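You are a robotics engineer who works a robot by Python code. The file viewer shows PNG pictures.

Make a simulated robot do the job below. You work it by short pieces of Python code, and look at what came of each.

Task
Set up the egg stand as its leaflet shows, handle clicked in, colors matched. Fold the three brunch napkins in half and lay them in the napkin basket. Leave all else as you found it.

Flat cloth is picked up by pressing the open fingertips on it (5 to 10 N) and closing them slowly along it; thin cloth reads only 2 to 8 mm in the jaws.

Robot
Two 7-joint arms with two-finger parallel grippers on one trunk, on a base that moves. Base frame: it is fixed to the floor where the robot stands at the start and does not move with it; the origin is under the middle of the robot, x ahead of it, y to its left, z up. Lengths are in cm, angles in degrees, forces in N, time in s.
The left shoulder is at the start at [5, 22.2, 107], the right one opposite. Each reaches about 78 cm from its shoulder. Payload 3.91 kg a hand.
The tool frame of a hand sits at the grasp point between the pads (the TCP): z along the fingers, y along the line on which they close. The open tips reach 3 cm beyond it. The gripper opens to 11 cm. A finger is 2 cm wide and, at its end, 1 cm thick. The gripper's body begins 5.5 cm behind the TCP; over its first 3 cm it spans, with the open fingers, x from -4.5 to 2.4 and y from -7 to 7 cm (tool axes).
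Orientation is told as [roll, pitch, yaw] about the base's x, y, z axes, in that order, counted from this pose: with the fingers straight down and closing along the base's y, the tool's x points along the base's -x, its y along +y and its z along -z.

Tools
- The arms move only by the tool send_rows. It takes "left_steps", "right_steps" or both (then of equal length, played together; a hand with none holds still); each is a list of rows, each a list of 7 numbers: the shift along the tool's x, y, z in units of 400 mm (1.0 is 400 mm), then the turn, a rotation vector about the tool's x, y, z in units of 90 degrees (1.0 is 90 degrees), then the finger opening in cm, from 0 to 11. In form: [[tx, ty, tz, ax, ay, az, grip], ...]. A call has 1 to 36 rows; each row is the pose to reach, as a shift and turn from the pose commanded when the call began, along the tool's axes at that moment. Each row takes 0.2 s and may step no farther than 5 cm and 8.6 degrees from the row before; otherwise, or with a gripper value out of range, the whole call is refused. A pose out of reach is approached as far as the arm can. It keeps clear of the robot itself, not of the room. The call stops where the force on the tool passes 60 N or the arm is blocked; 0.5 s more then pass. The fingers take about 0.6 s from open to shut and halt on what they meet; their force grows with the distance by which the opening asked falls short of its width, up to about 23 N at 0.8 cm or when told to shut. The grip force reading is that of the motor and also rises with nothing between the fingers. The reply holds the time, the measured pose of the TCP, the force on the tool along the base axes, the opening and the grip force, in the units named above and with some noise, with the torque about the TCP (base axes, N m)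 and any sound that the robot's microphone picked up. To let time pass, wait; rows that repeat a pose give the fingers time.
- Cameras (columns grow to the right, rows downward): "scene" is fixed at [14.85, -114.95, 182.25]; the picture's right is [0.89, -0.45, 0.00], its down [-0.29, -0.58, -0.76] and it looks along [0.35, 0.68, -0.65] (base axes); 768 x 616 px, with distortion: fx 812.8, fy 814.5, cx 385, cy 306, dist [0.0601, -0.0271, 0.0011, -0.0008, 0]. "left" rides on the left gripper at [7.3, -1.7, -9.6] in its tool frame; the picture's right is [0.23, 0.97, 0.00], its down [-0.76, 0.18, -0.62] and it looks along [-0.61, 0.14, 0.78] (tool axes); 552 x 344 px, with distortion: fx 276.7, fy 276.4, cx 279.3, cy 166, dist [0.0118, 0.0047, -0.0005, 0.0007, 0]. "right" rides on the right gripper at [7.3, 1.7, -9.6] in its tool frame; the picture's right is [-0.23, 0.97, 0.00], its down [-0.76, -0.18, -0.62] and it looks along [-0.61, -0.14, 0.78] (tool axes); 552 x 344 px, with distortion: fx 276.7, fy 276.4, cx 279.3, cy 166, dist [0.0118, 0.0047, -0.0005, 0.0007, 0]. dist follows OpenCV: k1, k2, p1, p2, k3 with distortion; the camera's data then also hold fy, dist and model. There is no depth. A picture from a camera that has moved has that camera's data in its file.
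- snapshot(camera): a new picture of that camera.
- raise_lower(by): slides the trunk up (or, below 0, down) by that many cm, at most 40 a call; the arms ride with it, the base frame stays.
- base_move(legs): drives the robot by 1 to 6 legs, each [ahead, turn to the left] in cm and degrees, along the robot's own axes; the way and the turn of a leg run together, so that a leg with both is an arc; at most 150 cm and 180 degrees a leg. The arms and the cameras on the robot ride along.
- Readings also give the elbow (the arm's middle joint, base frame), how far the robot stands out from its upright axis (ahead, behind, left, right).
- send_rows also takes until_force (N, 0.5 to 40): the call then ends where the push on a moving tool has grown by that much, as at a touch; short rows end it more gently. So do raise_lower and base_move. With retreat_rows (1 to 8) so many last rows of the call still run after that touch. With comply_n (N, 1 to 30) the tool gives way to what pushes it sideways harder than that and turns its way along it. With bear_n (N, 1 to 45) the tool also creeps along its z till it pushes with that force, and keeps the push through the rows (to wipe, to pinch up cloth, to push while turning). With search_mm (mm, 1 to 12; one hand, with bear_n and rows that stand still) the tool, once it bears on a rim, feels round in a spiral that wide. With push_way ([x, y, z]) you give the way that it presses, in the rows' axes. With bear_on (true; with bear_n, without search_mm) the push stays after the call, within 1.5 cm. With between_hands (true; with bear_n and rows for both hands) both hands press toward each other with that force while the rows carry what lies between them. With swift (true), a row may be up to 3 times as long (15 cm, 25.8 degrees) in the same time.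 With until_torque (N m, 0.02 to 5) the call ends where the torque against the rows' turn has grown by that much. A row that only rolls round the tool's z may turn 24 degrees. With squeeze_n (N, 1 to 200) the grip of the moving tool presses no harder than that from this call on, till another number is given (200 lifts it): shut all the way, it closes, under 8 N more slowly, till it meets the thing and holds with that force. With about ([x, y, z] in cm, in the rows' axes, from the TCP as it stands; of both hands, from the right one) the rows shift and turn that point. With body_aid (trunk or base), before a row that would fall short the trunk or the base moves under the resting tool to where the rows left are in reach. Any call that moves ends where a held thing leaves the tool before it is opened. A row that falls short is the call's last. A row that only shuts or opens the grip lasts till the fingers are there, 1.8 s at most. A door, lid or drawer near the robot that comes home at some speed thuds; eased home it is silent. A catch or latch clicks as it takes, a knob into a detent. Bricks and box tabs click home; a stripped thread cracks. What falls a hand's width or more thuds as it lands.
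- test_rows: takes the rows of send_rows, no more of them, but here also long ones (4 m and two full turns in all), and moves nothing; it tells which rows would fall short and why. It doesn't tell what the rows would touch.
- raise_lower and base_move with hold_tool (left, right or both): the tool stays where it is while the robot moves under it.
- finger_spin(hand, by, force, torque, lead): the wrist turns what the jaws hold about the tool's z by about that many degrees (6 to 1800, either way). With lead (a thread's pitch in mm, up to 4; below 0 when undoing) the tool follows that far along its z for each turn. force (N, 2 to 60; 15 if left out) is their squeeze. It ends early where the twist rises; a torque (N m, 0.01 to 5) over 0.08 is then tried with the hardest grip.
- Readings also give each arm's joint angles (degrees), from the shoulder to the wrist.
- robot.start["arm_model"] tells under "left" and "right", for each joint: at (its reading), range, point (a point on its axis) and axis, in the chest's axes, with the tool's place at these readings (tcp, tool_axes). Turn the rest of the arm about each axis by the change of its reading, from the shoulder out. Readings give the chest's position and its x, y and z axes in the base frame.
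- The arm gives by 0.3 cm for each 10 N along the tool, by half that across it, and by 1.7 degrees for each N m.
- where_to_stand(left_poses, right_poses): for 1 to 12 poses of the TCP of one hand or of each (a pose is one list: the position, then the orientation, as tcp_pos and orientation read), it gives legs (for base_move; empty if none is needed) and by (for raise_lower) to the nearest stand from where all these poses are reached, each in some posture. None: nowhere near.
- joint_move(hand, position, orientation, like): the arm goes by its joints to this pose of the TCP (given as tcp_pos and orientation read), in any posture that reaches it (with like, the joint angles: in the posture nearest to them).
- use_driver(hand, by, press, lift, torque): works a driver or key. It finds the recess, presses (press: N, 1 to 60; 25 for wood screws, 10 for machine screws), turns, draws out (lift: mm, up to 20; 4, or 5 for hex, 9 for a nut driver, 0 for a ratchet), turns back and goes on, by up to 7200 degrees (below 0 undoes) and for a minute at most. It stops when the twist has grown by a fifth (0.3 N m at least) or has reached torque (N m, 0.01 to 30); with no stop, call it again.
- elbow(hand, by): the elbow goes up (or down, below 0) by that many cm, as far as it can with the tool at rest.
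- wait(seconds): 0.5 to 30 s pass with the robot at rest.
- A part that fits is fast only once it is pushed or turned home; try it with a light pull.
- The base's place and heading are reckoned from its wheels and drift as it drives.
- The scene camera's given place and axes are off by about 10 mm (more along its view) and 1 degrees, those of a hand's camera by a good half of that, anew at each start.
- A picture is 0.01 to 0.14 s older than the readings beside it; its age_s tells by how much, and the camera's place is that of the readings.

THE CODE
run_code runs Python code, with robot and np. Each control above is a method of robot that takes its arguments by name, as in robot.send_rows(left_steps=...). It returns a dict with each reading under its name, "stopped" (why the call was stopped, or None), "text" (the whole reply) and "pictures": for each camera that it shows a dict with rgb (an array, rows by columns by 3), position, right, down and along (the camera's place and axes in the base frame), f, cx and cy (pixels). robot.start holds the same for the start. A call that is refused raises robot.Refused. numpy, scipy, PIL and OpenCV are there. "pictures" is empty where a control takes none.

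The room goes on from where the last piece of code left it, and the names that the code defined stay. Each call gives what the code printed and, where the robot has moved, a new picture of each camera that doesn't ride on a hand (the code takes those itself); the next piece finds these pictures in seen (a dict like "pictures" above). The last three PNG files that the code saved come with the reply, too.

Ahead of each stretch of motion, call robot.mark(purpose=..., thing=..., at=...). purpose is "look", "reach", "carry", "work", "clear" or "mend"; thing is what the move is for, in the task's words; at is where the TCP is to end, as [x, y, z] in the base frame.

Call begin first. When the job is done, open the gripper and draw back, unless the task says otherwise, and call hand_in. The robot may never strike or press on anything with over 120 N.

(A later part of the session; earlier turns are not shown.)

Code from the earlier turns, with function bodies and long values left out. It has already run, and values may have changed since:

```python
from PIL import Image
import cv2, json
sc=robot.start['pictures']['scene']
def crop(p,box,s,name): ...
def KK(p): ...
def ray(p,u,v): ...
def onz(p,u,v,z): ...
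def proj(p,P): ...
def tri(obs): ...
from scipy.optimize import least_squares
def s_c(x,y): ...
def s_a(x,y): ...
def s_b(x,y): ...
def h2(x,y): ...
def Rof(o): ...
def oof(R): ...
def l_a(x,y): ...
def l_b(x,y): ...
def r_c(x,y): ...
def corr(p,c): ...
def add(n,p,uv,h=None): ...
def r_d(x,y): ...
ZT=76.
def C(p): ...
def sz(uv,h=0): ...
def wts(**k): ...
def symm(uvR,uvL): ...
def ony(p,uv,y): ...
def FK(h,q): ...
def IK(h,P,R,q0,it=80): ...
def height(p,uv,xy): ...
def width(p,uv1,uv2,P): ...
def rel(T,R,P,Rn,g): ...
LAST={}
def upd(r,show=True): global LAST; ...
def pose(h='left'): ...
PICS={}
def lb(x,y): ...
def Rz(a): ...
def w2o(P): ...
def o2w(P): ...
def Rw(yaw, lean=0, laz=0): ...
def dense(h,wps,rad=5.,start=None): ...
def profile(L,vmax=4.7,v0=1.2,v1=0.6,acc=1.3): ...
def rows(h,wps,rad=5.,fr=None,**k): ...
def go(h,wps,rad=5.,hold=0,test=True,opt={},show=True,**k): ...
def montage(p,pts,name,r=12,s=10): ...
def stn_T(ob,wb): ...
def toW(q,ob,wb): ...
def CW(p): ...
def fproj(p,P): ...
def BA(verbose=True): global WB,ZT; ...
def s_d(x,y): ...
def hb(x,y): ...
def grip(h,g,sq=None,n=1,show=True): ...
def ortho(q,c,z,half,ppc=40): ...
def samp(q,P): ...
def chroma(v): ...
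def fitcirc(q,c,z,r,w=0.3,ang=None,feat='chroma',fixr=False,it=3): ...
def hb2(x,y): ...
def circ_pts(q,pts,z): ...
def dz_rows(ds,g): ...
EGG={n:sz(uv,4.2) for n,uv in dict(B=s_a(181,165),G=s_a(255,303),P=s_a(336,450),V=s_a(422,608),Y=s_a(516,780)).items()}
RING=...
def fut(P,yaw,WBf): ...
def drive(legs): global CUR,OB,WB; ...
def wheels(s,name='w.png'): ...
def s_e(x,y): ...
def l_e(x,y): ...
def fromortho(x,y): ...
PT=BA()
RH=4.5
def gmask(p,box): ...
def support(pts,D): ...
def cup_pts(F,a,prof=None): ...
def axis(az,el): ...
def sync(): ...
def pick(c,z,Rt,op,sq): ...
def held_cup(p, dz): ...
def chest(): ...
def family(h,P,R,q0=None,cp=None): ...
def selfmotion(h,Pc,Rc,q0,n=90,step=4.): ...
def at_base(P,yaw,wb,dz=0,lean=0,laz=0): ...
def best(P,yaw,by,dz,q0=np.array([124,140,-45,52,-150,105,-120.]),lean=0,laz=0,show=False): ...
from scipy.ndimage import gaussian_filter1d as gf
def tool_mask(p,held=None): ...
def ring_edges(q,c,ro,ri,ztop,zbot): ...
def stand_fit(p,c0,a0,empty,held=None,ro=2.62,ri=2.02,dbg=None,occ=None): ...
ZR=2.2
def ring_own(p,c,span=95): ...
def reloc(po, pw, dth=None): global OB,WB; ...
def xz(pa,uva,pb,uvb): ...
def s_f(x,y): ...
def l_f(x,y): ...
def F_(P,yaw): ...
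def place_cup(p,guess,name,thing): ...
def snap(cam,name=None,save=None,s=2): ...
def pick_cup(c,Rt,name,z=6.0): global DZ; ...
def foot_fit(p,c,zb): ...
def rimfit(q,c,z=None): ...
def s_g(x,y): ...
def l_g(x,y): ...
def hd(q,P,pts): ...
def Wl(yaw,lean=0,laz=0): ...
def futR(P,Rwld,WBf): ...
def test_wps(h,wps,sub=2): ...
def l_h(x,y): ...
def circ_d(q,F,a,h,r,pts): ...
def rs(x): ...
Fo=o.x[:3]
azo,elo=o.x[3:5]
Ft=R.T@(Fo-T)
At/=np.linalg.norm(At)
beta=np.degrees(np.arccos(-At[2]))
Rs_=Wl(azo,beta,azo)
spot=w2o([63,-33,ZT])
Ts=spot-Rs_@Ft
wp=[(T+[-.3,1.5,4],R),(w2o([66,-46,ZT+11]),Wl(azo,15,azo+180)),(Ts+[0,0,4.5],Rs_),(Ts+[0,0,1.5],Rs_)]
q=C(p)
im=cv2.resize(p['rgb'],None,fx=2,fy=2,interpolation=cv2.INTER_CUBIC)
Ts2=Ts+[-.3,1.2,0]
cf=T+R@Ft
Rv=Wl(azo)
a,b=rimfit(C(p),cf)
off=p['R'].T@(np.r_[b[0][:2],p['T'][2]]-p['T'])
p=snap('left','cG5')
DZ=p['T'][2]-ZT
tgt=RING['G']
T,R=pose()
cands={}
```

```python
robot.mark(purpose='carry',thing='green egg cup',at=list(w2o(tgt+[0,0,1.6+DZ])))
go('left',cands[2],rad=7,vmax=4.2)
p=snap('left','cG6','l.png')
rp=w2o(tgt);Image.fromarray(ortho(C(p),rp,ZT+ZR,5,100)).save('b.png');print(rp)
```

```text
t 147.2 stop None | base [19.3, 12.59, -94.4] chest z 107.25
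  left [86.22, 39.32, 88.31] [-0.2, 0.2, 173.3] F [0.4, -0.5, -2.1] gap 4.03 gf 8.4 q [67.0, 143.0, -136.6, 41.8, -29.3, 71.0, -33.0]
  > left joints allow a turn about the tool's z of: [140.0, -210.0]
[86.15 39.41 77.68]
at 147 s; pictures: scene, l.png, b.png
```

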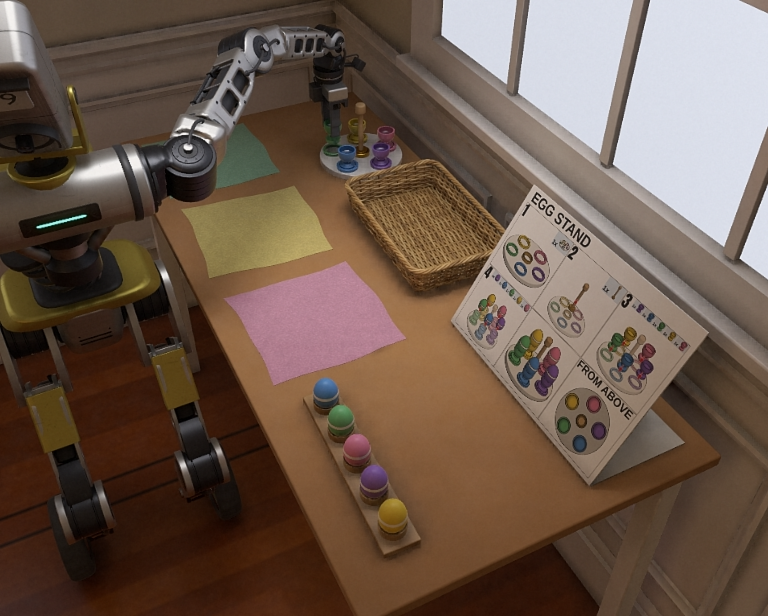

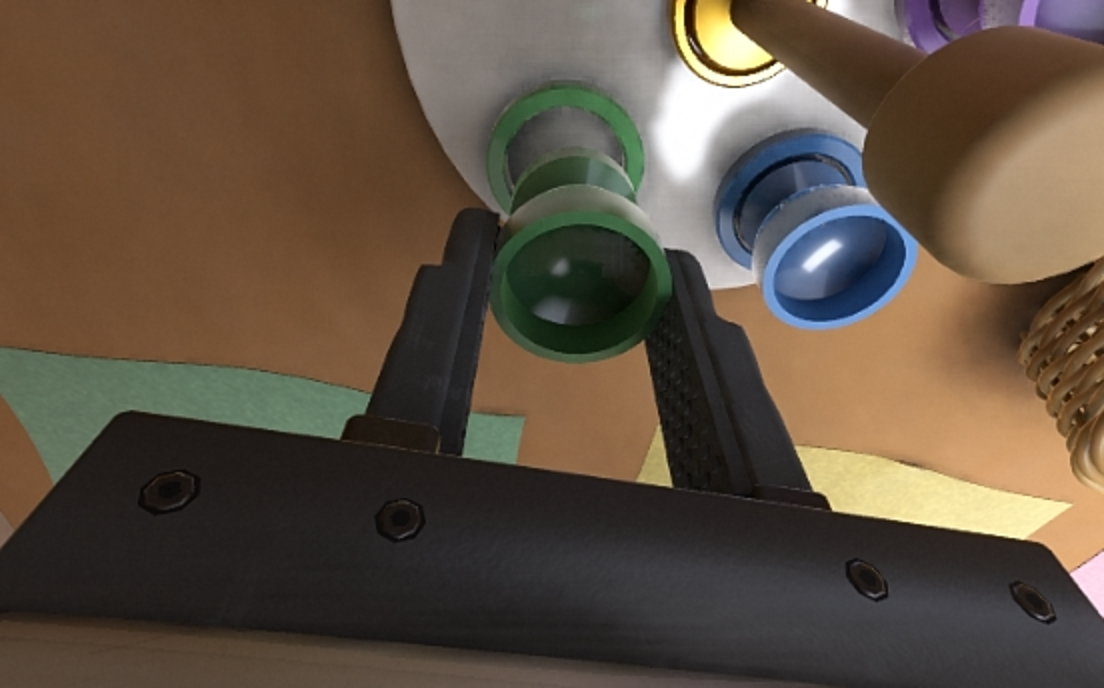

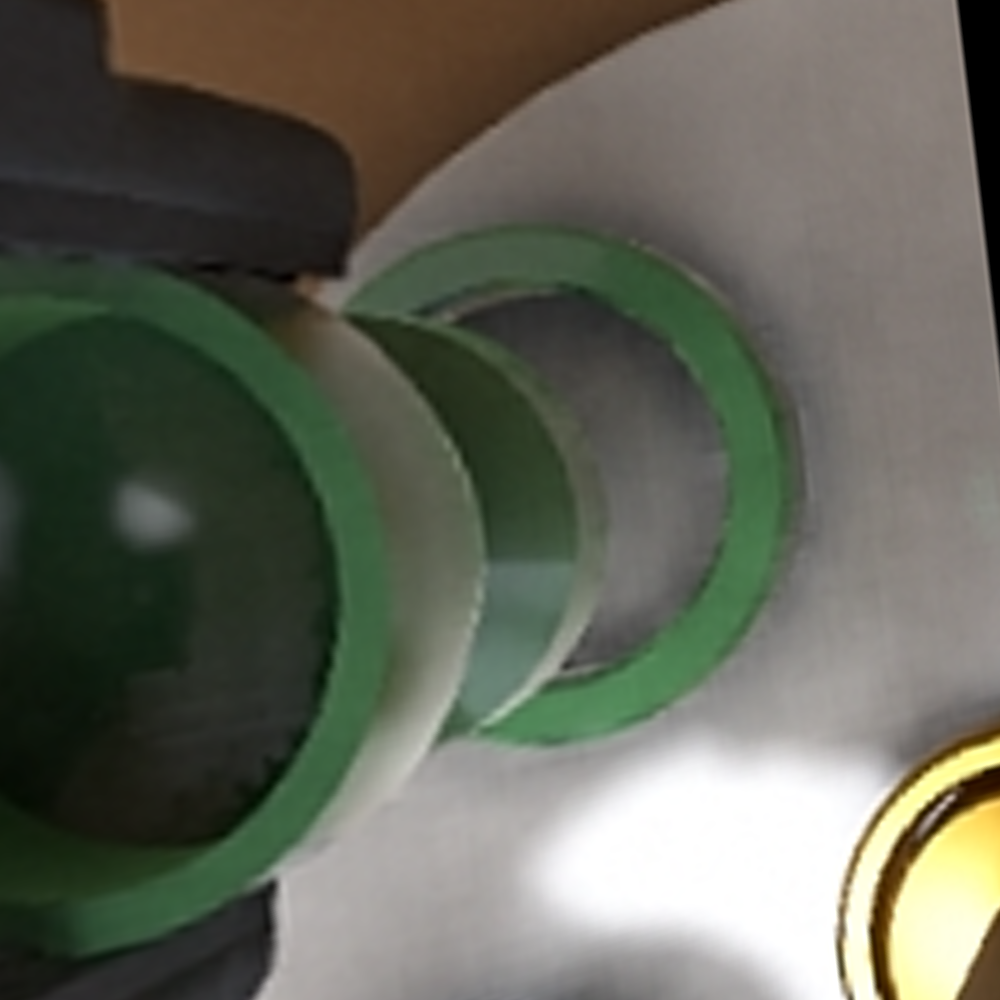

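```python
c=place_cup(p,[86.42,39.57],'cG7','green egg cup')
reloc(c,RING['G'])
crop(PICS['gR3'],(370,110,552,250),7,'a.png')
crop(PICS['cY0'],(380,40,530,230),6,'c.png')
```

```text
ring (array([86.42, 39.56,  2.  ]), 49, 57) rim (array([86.28, 39.27,  1.81]), 70, 90) foot (array([86.26, 39.32,  1.87]), 40, 41)
t 148.2 stop None | base [19.3, 12.59, -94.4] chest z 107.25
  left [86.33, 39.59, 86.12] [-0.3, 0.2, 173.3] F [0.7, 0.2, -1.9] gap 4.03 gf 8.4 q [70.8, 142.1, -138.5, 39.9, -30.4, 69.8, -33.3]
  > left joints allow a turn about the tool's z of: [140.0, -210.0]
ring now (array([86.39, 39.57,  2.  ]), 41, 47) cup [86.38 39.56]
t 149.2 stop None | base [19.3, 12.59, -94.4] chest z 107.26
  left [86.35, 39.54, 85.19] [-0.2, 0.2, 173.3] F [0.9, 0.9, 1.3] gap 4.03 gf 8.5 q [72.3, 141.8, -139.3, 39.5, -30.8, 69.1, -33.2]
  > left joints allow a turn about the tool's z of: [140.0, -200.0]
t 149.8 stop None | base [19.3, 12.59, -94.4] chest z 107.25
  left [86.33, 39.53, 85.01] [0.2, 0.1, 173.3] F [1.2, 0.3, -1.4] gap 6.03 gf 0.1 q [72.9, 141.7, -139.4, 38.8, -30.8, 69.6, -33.5]
  > left joints allow a turn about the tool's z of: [140.0, -200.0]
WB [ 17.67  12.79 -90.  ]
at 150 s; pictures: scene, b.png, a.png, c.png
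```

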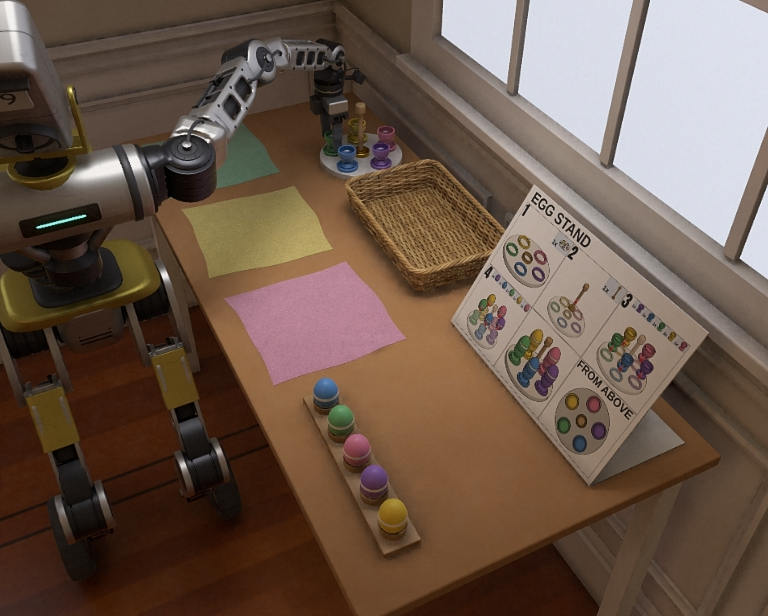

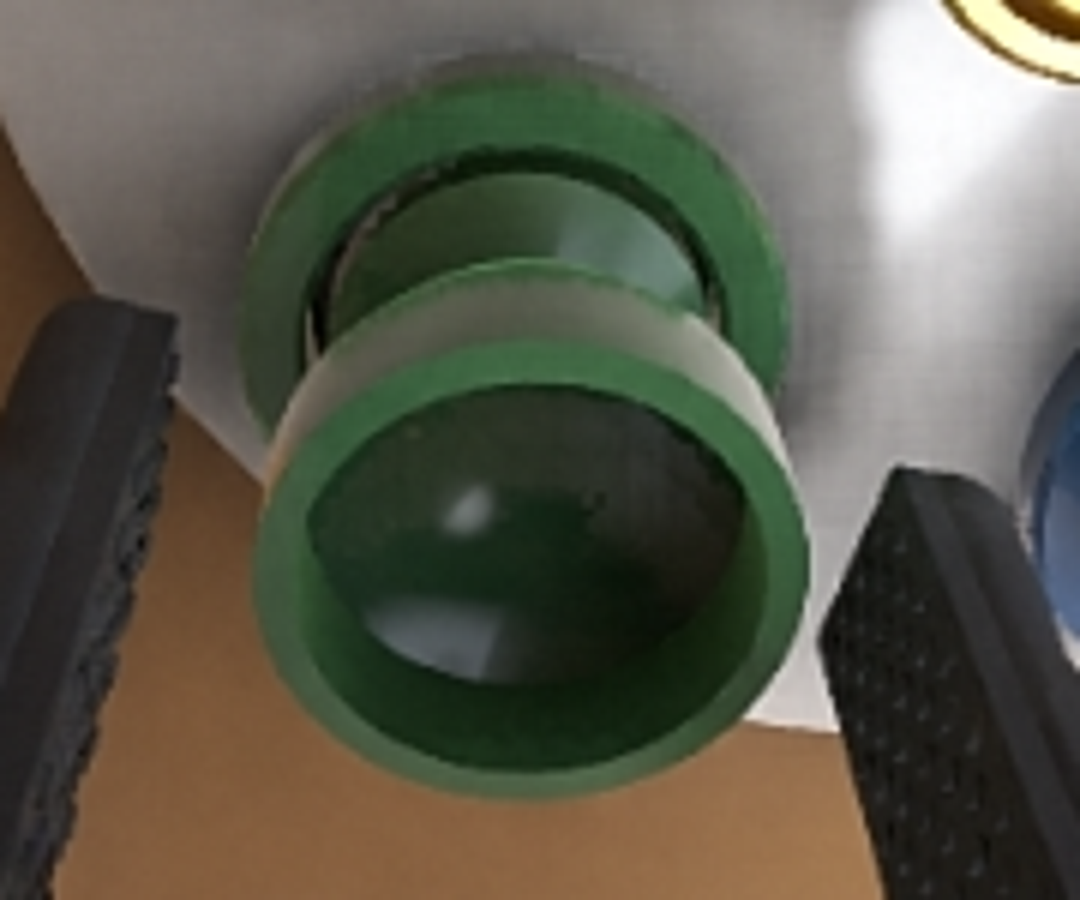

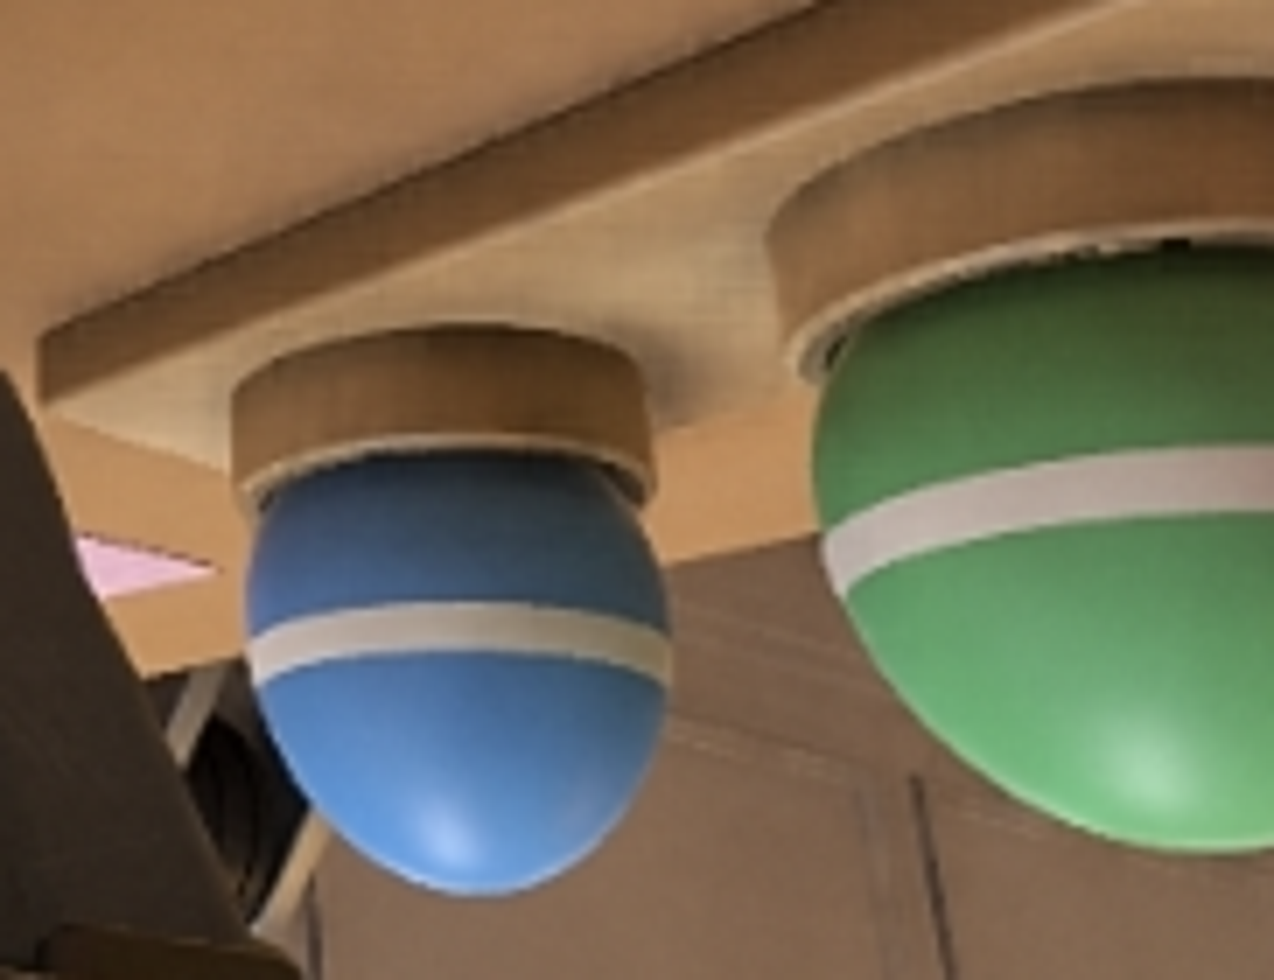

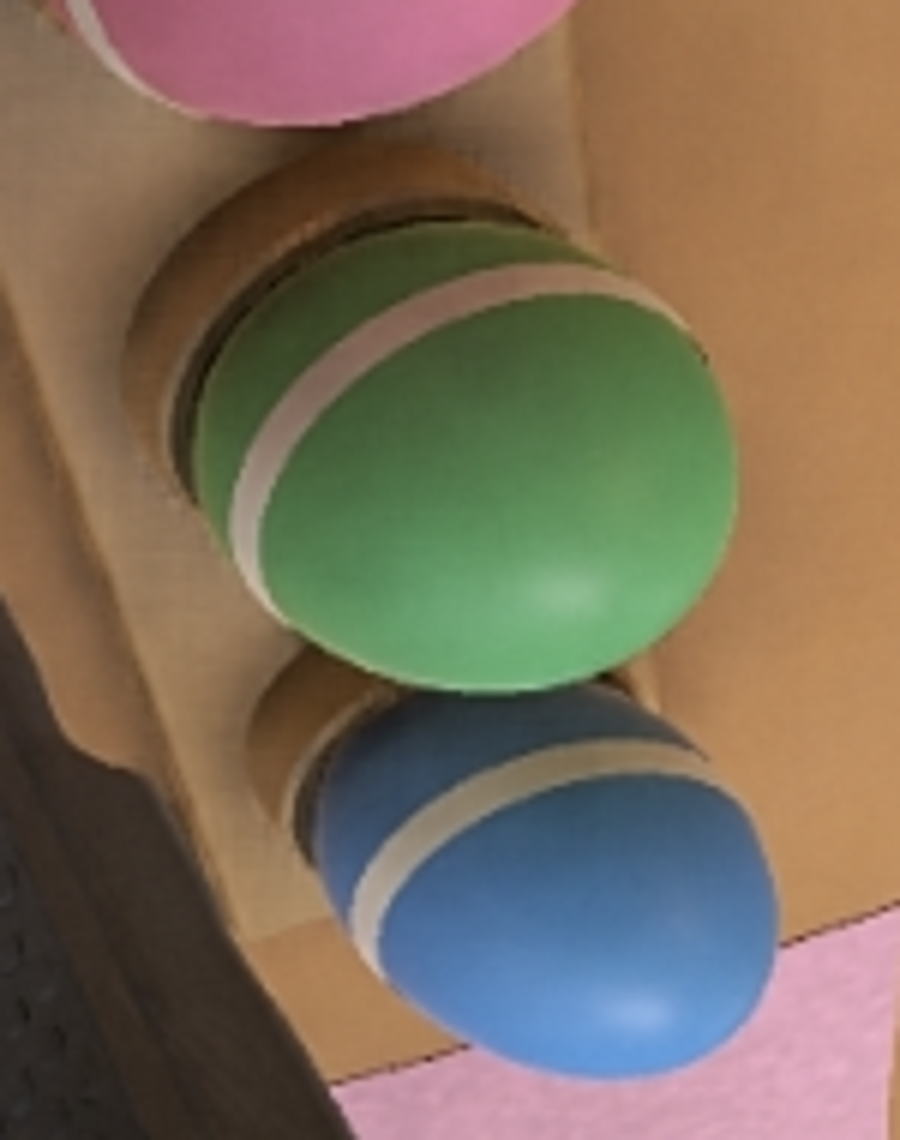

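```python
def l_i(x,y): return (370+x/7-.5,110+y/7-.5)
def l_j(x,y): return (380+x/6-.5,40+y/6-.5)
TH=np.radians(np.arange(0,360,6));PH=np.radians(np.arange(-90,91,6))
SPH=np.stack([np.outer(np.cos(PH),np.cos(TH)).ravel(),np.outer(np.cos(PH),np.sin(TH)).ravel(),np.outer(np.sin(PH),np.ones_like(TH)).ravel()],1)
def egg_pts(c,a,b): return np.array(c)+SPH*[a,a,b]
views=[(CW(PICS['gR3']),[l_i(*x) for x in[(246,610),(255,690),(305,805),(380,872),(480,898),(570,865),(640,775),(673,660),(660,560),(265,520)]]),
       (CW(PICS['cY0']),[l_j(*x) for x in[(313,830),(345,925),(420,1020),(520,1068),(620,1080),(730,1040),(778,930),(755,820),(345,745)]]),
       (C(sc),[s_a(*x) for x in[(181,88),(140,107),(117,165),(222,107),(246,170)]])]
def rs(x): return np.concatenate([hd(q_,egg_pts(x[:3]+(np.r_[x[5:7],0] if i==1 else 0),x[3],x[4]),pts) for i,(q_,pts) in enumerate(views)]+[x[5:7]/.2])
o=least_squares(rs,[48.2,-28.9,ZT+4,2.15,2.8,0.01,0.01],diff_step=1e-3,x_scale=1);print(o.x-[0,0,ZT,0,0,0,0],np.abs(o.fun).max())
q_=views[0][0];ec=o.x[:3]
def near_h(uv,r):
    o_,d=ray(q_,*uv);D=np.linalg.norm(ec[:2]-o_[:2])-r;return (o_+d*D/np.linalg.norm(d[:2]))[2]-ZT
print('stripe',near_h(l_i(470,603),2.13),near_h(l_i(470,650),2.13),'nest top',near_h(l_i(450,432),2.2),'nest bottom',near_h(l_i(450,324),2.2))
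```

```text
[ 48.21 -28.96   4.4    2.12   2.91  -0.08  -0.21] 1.2188733232480224
stripe 4.678629564677905 5.188158078220525 nest top 2.7650748163616186 nest bottom 1.4844976827107672
at 150 s; pictures: none, as the robot has not moved
```

```python
EA,EC,EZ=2.13,2.9,4.4
def egg_fit(p,c0,zc,mask=None,free_z=False,dbg=None):
    q=C(p);c=np.array([c0[0],c0[1],zc],float);im=p['rgb'].astype(np.float32)
    for w in(12,6,3):
        uv=fproj(q,egg_pts(c,EA,EC)).astype(np.float32);h=cv2.convexHull(uv)[:,0];h=np.vstack([h,h[:1]])
        d=np.r_[0,np.cumsum(np.linalg.norm(np.diff(h,axis=0),axis=1))];s_=np.linspace(0,d[-1],90,endpoint=False)
        B=np.stack([np.interp(s_,d,h[:,0]),np.interp(s_,d,h[:,1])],1);t=np.roll(B,-2,0)-np.roll(B,2,0);N=np.c_[t[:,1],-t[:,0]];N/=np.linalg.norm(N,axis=1)[:,None]
        if ((B-B.mean(0))*N).sum()<0:N=-N
        ts=np.arange(-w-2,w+2.01,.25);S=(B[:,None]+ts[None,:,None]*N[:,None]).astype(np.float32)
        v=cv2.remap(im,S[...,0],S[...,1],cv2.INTER_LINEAR,borderMode=cv2.BORDER_REPLICATE)
        cen=fproj(q,c+[0,0,1.5]);ref=chroma(im[int(cen[1])-6:int(cen[1])+7,int(cen[0])-6:int(cen[0])+7].reshape(-1,3).mean(0))
        dist=np.linalg.norm(chroma(v)-ref,axis=-1);g=gf(dist,3,axis=1,order=1,mode='nearest');g[:,:6]=0;g[:,-6:]=0
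        j=g.argmax(1);good=g.max(1)>.3*np.percentile(g.max(1),70);E=S[np.arange(len(B)),j]
        if mask is not None: good&=mask[np.clip(E[:,1].astype(int),0,343),np.clip(E[:,0].astype(int),0,551)]==0
        E=E[good];J=np.stack([(fproj(q,c+e*.1)-fproj(q,c))/.1 for e in np.eye(3)[:2]],1)
        A=N[good]@J;t_=ts[j][good]
        o=least_squares(lambda x:A@x-t_,np.zeros(2),loss='cauchy',f_scale=max(.7,w/5));c[:2]+=o.x
    if dbg:
        im2=cv2.resize(p['rgb'],None,fx=2,fy=2,interpolation=cv2.INTER_CUBIC)
        cv2.polylines(im2,[np.round(cv2.convexHull(fproj(q,egg_pts(c,EA,EC)).astype(np.float32))*2+.5).astype(np.int32)],True,(255,0,0),1);Image.fromarray(im2).save(dbg)
    return c,int((np.abs(o.fun)<1.2).sum()),len(E)
NAME=dict(B='blue',G='green',P='pink',V='purple',Y='yellow')
T,R=pose();e=w2o(EGG['G']);robot.mark(purpose='reach',thing='green egg',at=[e[0],e[1],ZT+6.4])
wp=[(T+[0,0,7.5],R,6.0),(w2o([82,35,ZT+15]),Rw(165),6),(w2o([84,12,ZT+15]),Rw(135),6.5),(w2o([64,-20,ZT+15]),Rw(100),7.2),([e[0],e[1],ZT+12.3],Rw(88),7.2)]
go('left',wp,rad=7)
p=snap('left','eG0');print(egg_fit(p,e,ZT+EZ,dbg='l.png'),e)
```

```text
t 155.4 stop None | base [19.3, 12.59, -94.4] chest z 107.15
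  left [45.9, -37.89, 89.75] [-0.4, -0.3, 83.8] F [0.5, -1.0, -1.1] gap 7.22 gf 0.1 q [-50.7, 139.6, 31.9, 90.6, -58.0, 64.0, 25.4]
  > left joints allow a turn about the tool's z of: [200.0, -150.0]
(array([ 45.64, -37.8 ,  82.11]), 77, 90) [ 45.79 -37.83  81.88]
at 155 s; pictures: scene, l.png
```

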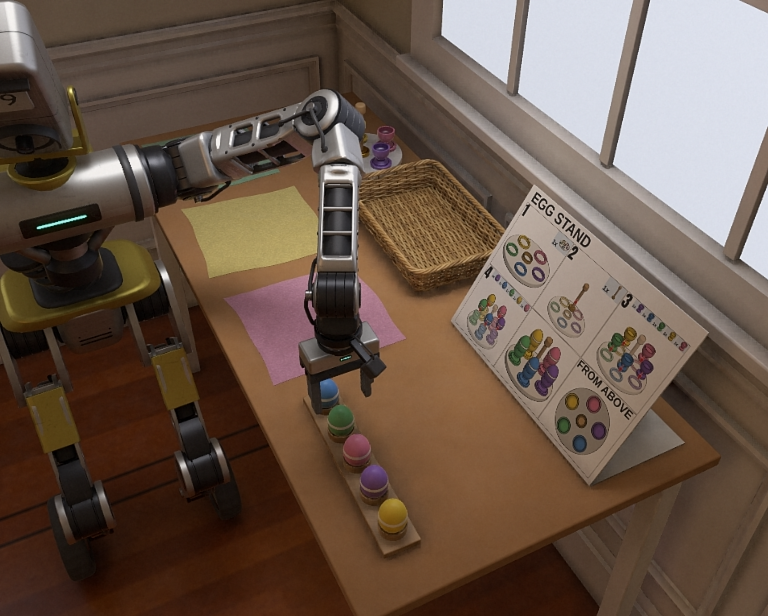

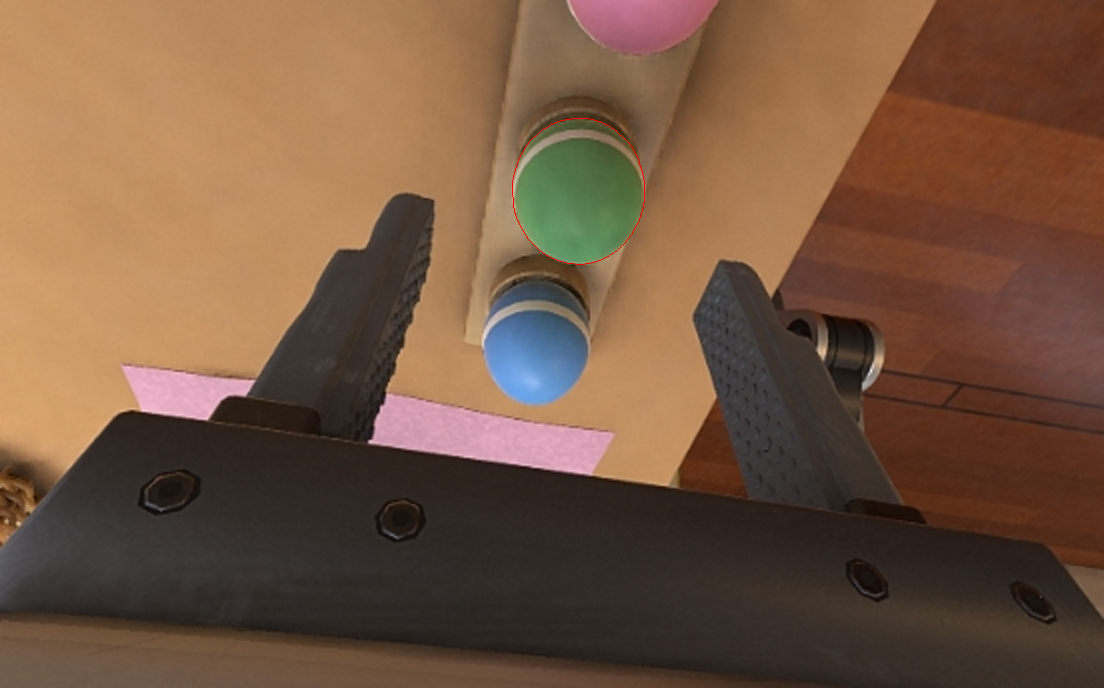

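```python
def pick_egg(c,Rt,name):
    global EOFF
    T,R=pose();z=ZT+EZ+2.0
    r=go('left',[([c[0],c[1],z+3.8],Rt,7.2),([c[0],c[1],z],Rt,7.2)],rad=1,vmax=2.5,opt=dict(until_force=7))
    if r['stopped'] or abs(r['left_tcp_pos'][2]-z)>.4: raise RuntimeError('descent blocked')
    p=snap('left');e,n,m=egg_fit(p,c,ZT+EZ);off=p['R'].T@(e-p['T']);print('offset before closing',off,n,m)
    if np.abs(off[:2]).max()>.4 or n<35: raise RuntimeError('off centre')
    grip('left',0,sq=8.5);assert 3.8<LAST['left_finger_gap']<4.4
    EOFF=np.array([off[0],0.07,off[2]]);snap('left',name+'1')
    return e
e=egg_fit(p,e,ZT+EZ)[0]
e=pick_egg(e,Rw(88),'eG')
tgt=RING['G'];T,R=pose();ZS=ZT+7.6+EOFF[2]
robot.mark(purpose='carry',thing='green egg',at=list(w2o([*tgt[:2],ZS])))
sw=[(T+[0,0,8.5],R),(w2o([66,-17,ZT+16]),Rw(105)),(w2o([88,12,ZT+16]),Rw(135)),(w2o([83,35,ZT+16]),Rw(160)),(w2o(tgt+[0,0,15.5]),Rw(165)),(w2o([*tgt[:2],ZS+3.5]),Rw(165))]
go('left',sw,rad=7,vmax=4.2)
p=snap('left','eG2','l.png')
rp=w2o(tgt);Image.fromarray(ortho(C(p),rp,ZT+1.61+RH,5,100)).save('b.png');print(rp)
```

```text
t 158.1 stop None | base [19.3, 12.59, -94.4] chest z 107.15
  left [45.64, -37.79, 84.13] [0.3, 0.0, 83.3] F [0.3, 1.0, -0.4] gap 7.22 gf 0.0 q [-57.5, 140.5, 30.4, 90.6, -60.1, 56.0, 26.1]
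  > left joints allow a turn about the tool's z of: [200.0, -150.0]
offset before closing [ 0.   -0.    2.02] 58 86
t 160.8 stop None | base [19.3, 12.59, -94.4] chest z 107.15
  left [45.65, -37.8, 84.13] [0.3, 0.0, 83.3] F [0.4, 1.1, -0.4] gap 4.19 gf 7.0 q [-57.5, 140.5, 30.4, 90.6, -60.1, 56.0, 26.1]
  > left joints allow a turn about the tool's z of: [200.0, -150.0]
t 167.2 stop None | base [19.3, 12.59, -94.4] chest z 107.19
  left [86.09, 39.73, 90.6] [0.1, 0.2, 160.5] F [0.6, 1.0, -1.4] gap 4.19 gf 6.6 q [65.6, 143.8, -134.5, 39.8, -29.5, 74.7, -46.8]
  > left joints allow a turn about the tool's z of: [130.0, -220.0]
[86.39 39.57 77.68]
at 167 s; pictures: scene, l.png, b.png
```

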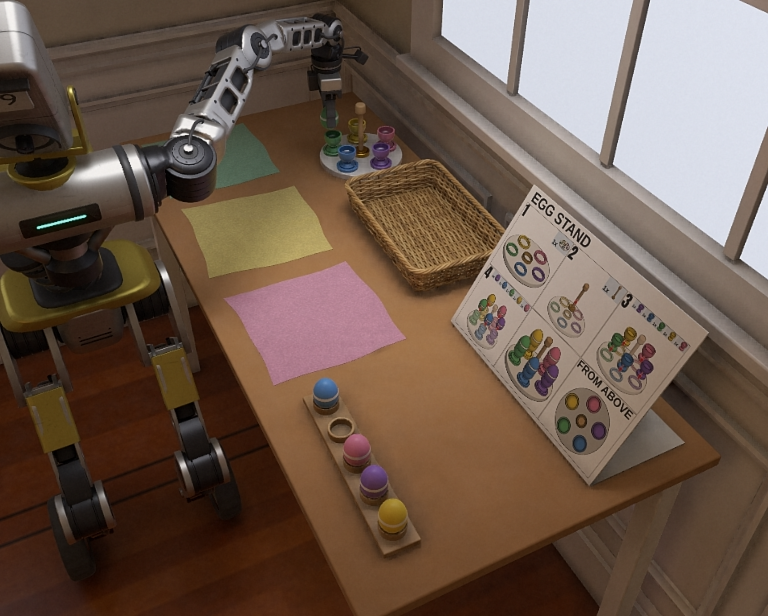

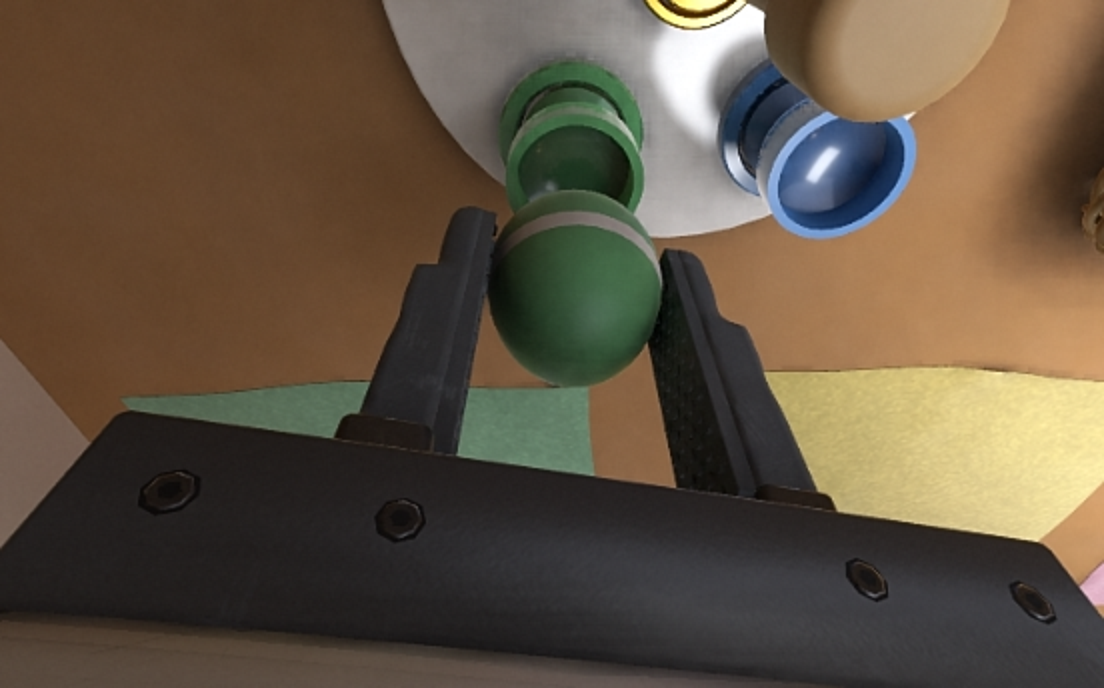

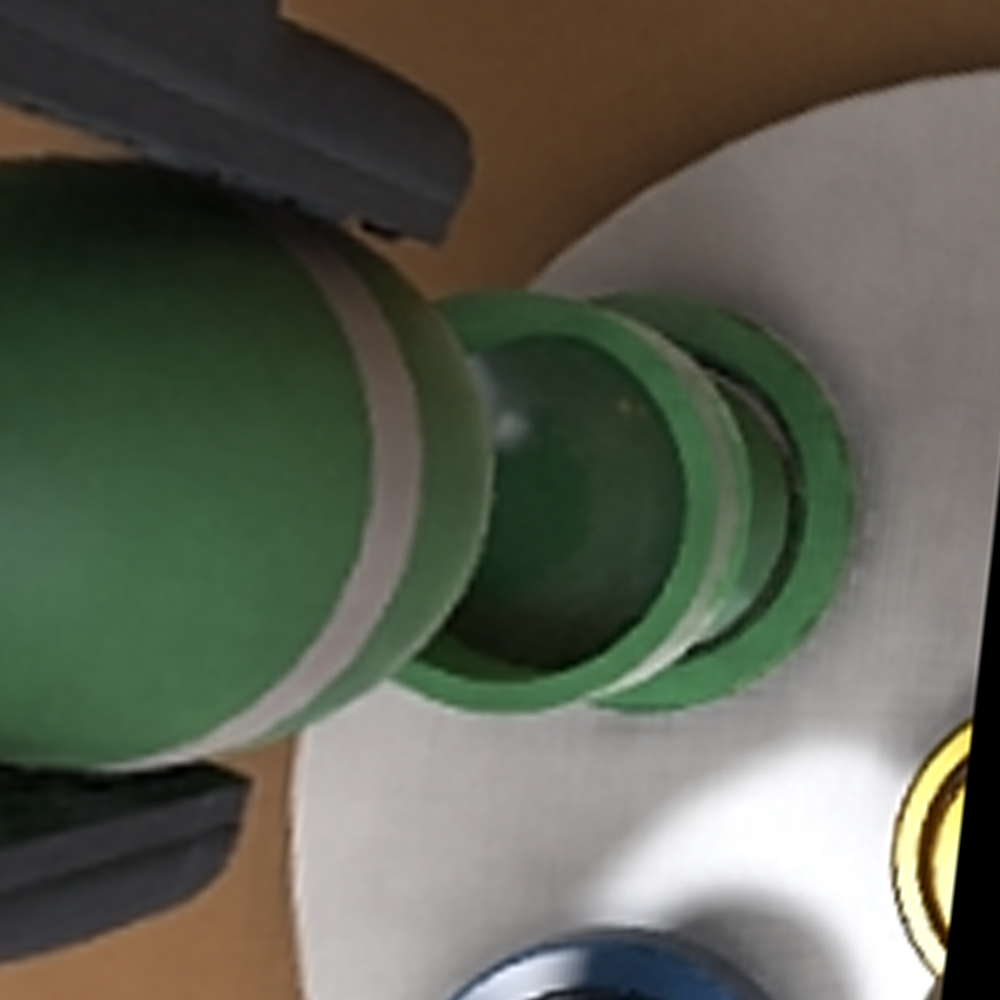

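```python
def cup_own(p,c):
    q=C(p);az=np.degrees(np.arctan2(*(q['position'][:2]-np.array(c[:2]))[::-1]))
    a=fitcirc(q,c,ZT+1.61+RH,1.81,w=.2,ang=az+np.arange(-70,71,3),fixr=True,feat='rgb');return a
def lower_egg(p,guess,zs,over=.5):
    T,R=p['T'],p['R'];cu=cup_own(p,guess);print('cup',cu);assert cu[1]>.6*cu[2]
    goal=cu[0][:2]-(R@EOFF)[:2]
    f,L,_=dense('left',[([*goal,zs+1.8],R),([*goal,zs-over],R)],1)
    st_=np.r_[np.linspace(0,L-over-.5,7)[1:],L-over-.25+np.arange(0,over+.26,.15)];st_[-1]=min(st_[-1],L)
    r=go('left',[([*goal,zs+1.8],R),([*goal,zs-over],R)],rad=1,fr=np.clip(st_/L,0,1),opt=dict(until_force=5))
    print('egg centre over table',r['left_tcp_pos'][2]-EOFF[2]-ZT)
    return cu[0][:2]
c=lower_egg(p,rp,ZS)
p=snap('left','eG3','l.png')
s=snap('scene');crop(s,(300,80,420,190),8,'a.png')
```

```text
cup (array([86.45, 39.56,  1.81]), 47, 47)
t 169.5 stop stopped in row 9 (left hand): the force on the tool changed by as much as was asked; the commanded pose now lies on the row's line, as far along as the tool got | base [19.3, 12.59, -94.4] chest z 107.18
  left [86.52, 39.64, 87.86] [0.1, 0.2, 161.0] F [0.4, -0.1, 0.0] gap 4.19 gf 6.8 q [69.8, 142.3, -136.5, 38.0, -30.8, 72.9, -46.1]
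  > left joints allow a turn about the tool's z of: [130.0, -220.0]
  > stopped in row 9 (left hand): the force on the tool changed by as much as was asked; the commanded pose now lies on the row's line, as far along as the tool got
egg centre over table 8.12998961117178
at 169 s; pictures: scene, l.png, a.png
```

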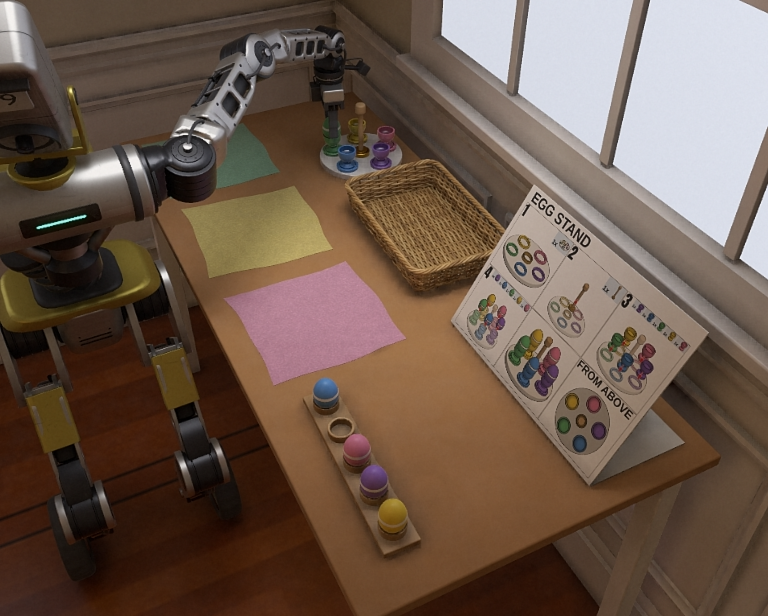

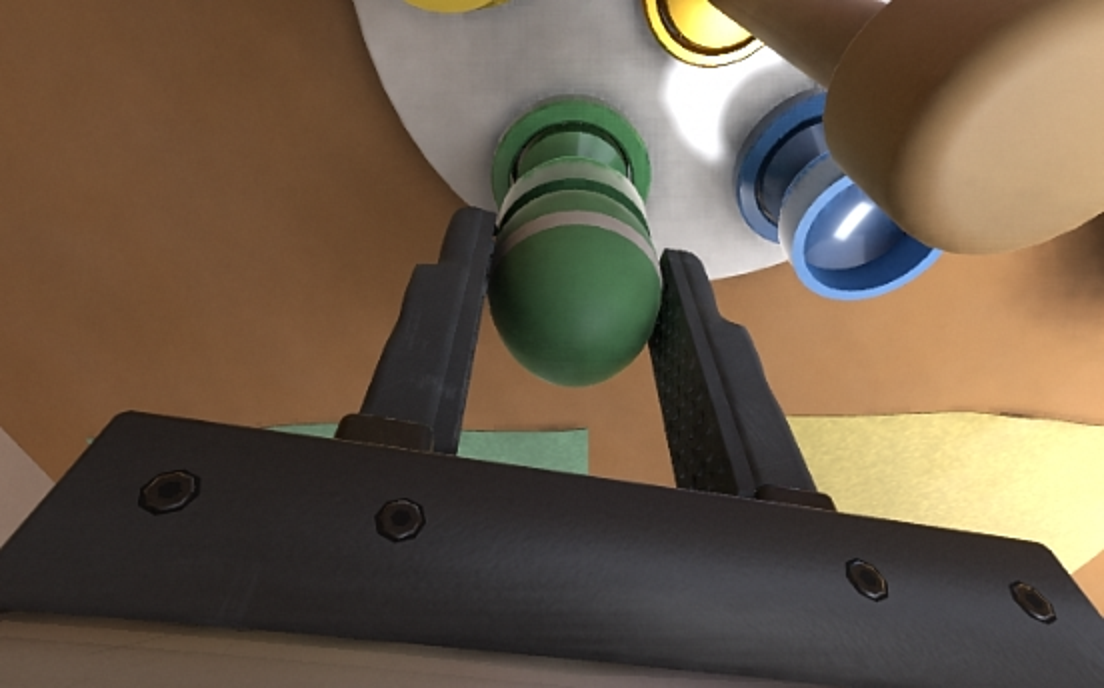

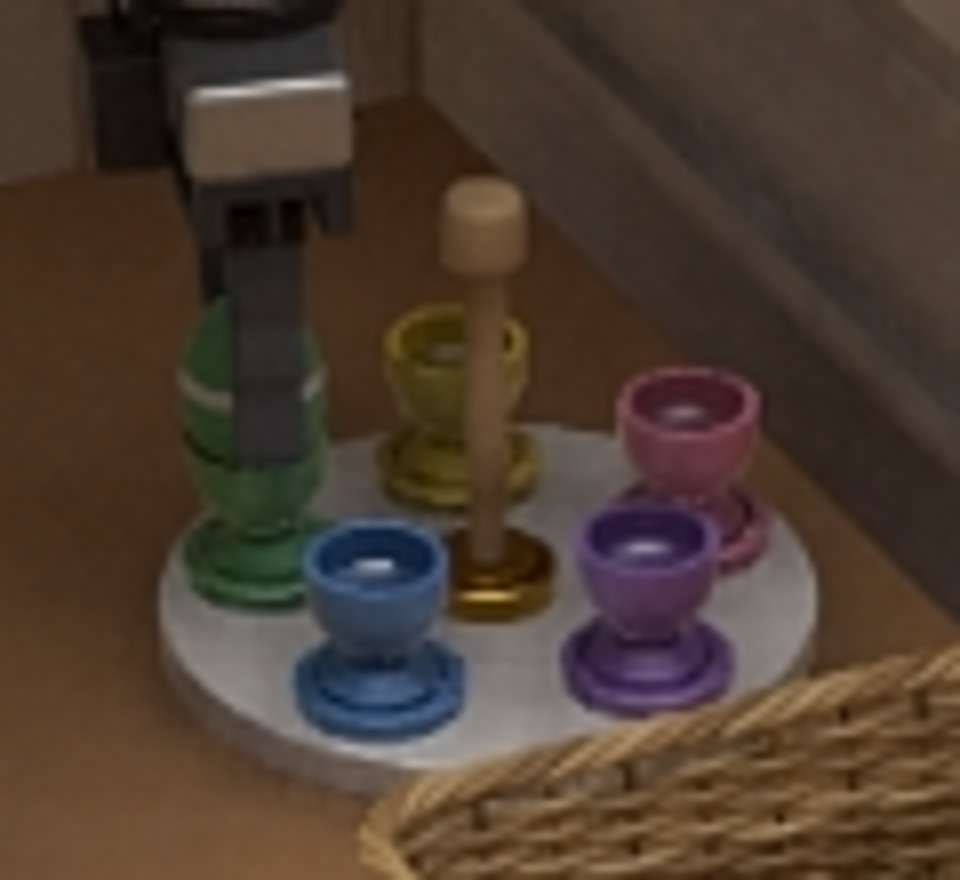

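```python
T,R=pose();robot.mark(purpose='clear',thing='green egg',at=list(T+[0,0,7]))
grip('left',6.0,sq=200)
p=snap('left','eG4')
Image.fromarray(np.hstack([PICS['eG3']['rgb'][40:200,220:350],p['rgb'][40:200,220:350]])).resize((1300,800),Image.BICUBIC).save('a.png')
```

```text
t 170.0 stop None | base [19.3, 12.59, -94.4] chest z 107.18
  left [86.52, 39.64, 87.86] [0.1, 0.2, 161.0] F [0.2, 0.0, -0.5] gap 5.99 gf 0.0 q [69.8, 142.3, -136.5, 38.0, -30.8, 72.9, -46.1]
  > left joints allow a turn about the tool's z of: [130.0, -220.0]
at 170 s; pictures: scene, a.png
```

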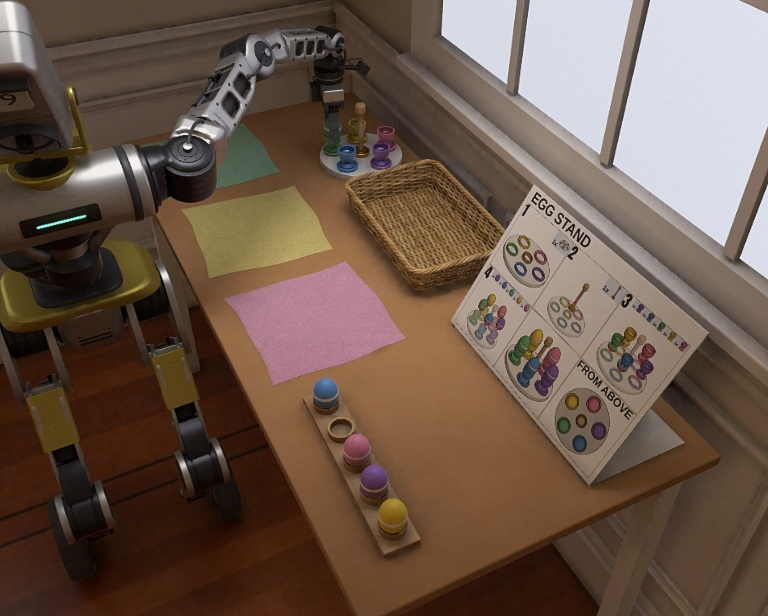

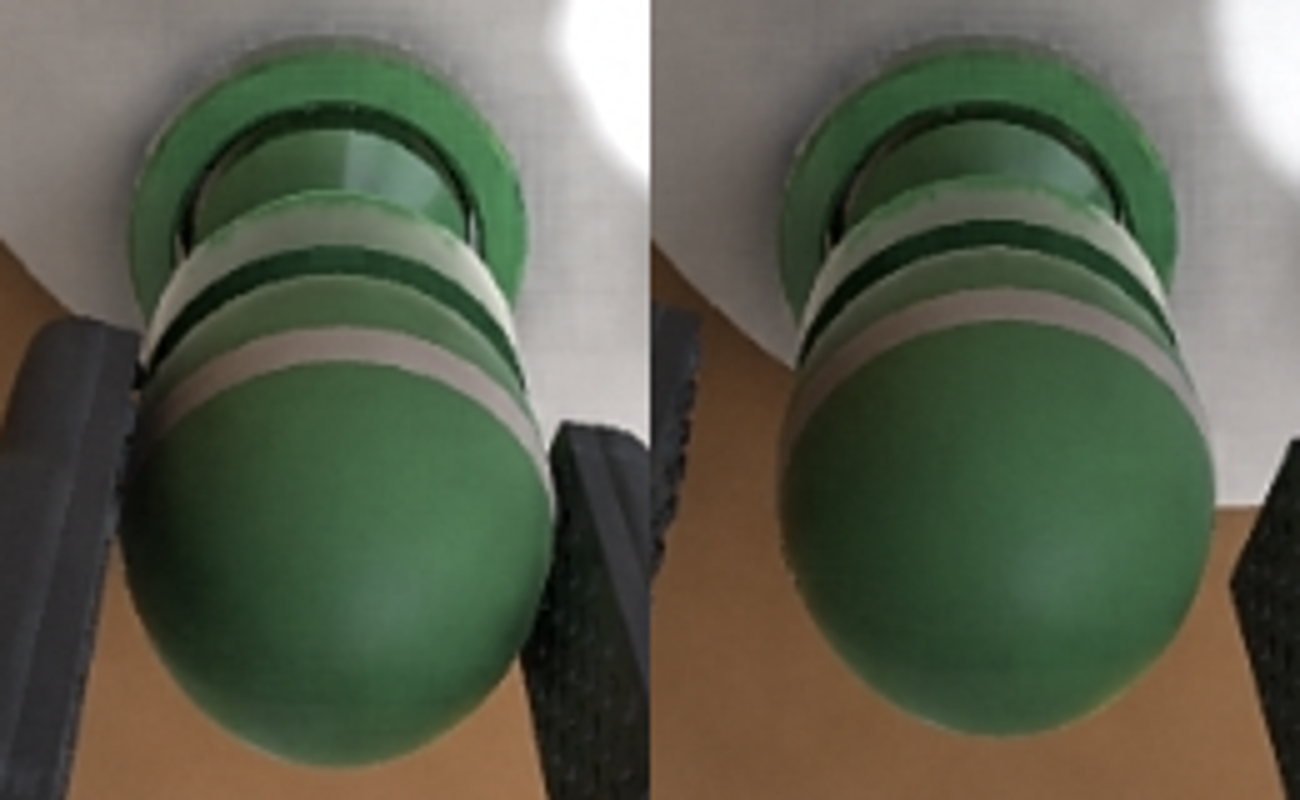

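```python
for nm in('eG3','eG4'):
    pp=PICS[nm];print(nm)
    for zc in (7.3,7.6,7.9,8.2):
        e,n,m=egg_fit(pp,[86.45,39.56],ZT+zc);print('  ',zc,pp['R'].T@(e-[86.45,39.56,e[2]]),n,m)
    q=C(pp);az=np.degrees(np.arctan2(*(q['position'][:2]-np.array([86.45,39.56]))[::-1]))
    f=fitcirc(q,[86.45,39.56] if nm=='eG4' else [86.2,39.65],ZT+1.61+RH,2.1,w=.15,ang=az+np.arange(-55,56,3),fixr=True,feat='rgb');print('  rim',f,pp['R'].T@np.r_[f[0][:2]-[86.45,39.56],0])
Image.fromarray(np.hstack([PICS['eG1']['rgb'][40:200,220:350],PICS['eG2']['rgb'][40:200,220:350]])).resize((1300,800),Image.BICUBIC).save('a.png')
s=snap('scene');crop(s,(300,80,420,190),8,'b.png')
```

```text
eG3
   7.3 [-0.81  0.11 -0.  ] 38 63
   7.6 [-0.51  0.03 -0.  ] 38 67
   7.9 [-0.17 -0.06 -0.  ] 39 67
   8.2 [ 0.06 -0.12  0.  ] 44 76
  rim (array([86.18, 39.68,  2.1 ]), 37, 37) [-0.29 -0.03 -0.  ]
eG4
   7.3 [-0.41  0.13 -0.  ] 51 65
   7.6 [-0.12  0.04 -0.  ] 50 77
   7.9 [ 0.15 -0.06  0.  ] 51 79
   8.2 [ 0.42 -0.1   0.  ] 35 82
  rim (array([86.43, 39.59,  2.1 ]), 37, 37) [-0.03 -0.02 -0.  ]
at 170 s; pictures: a.png, b.png
```

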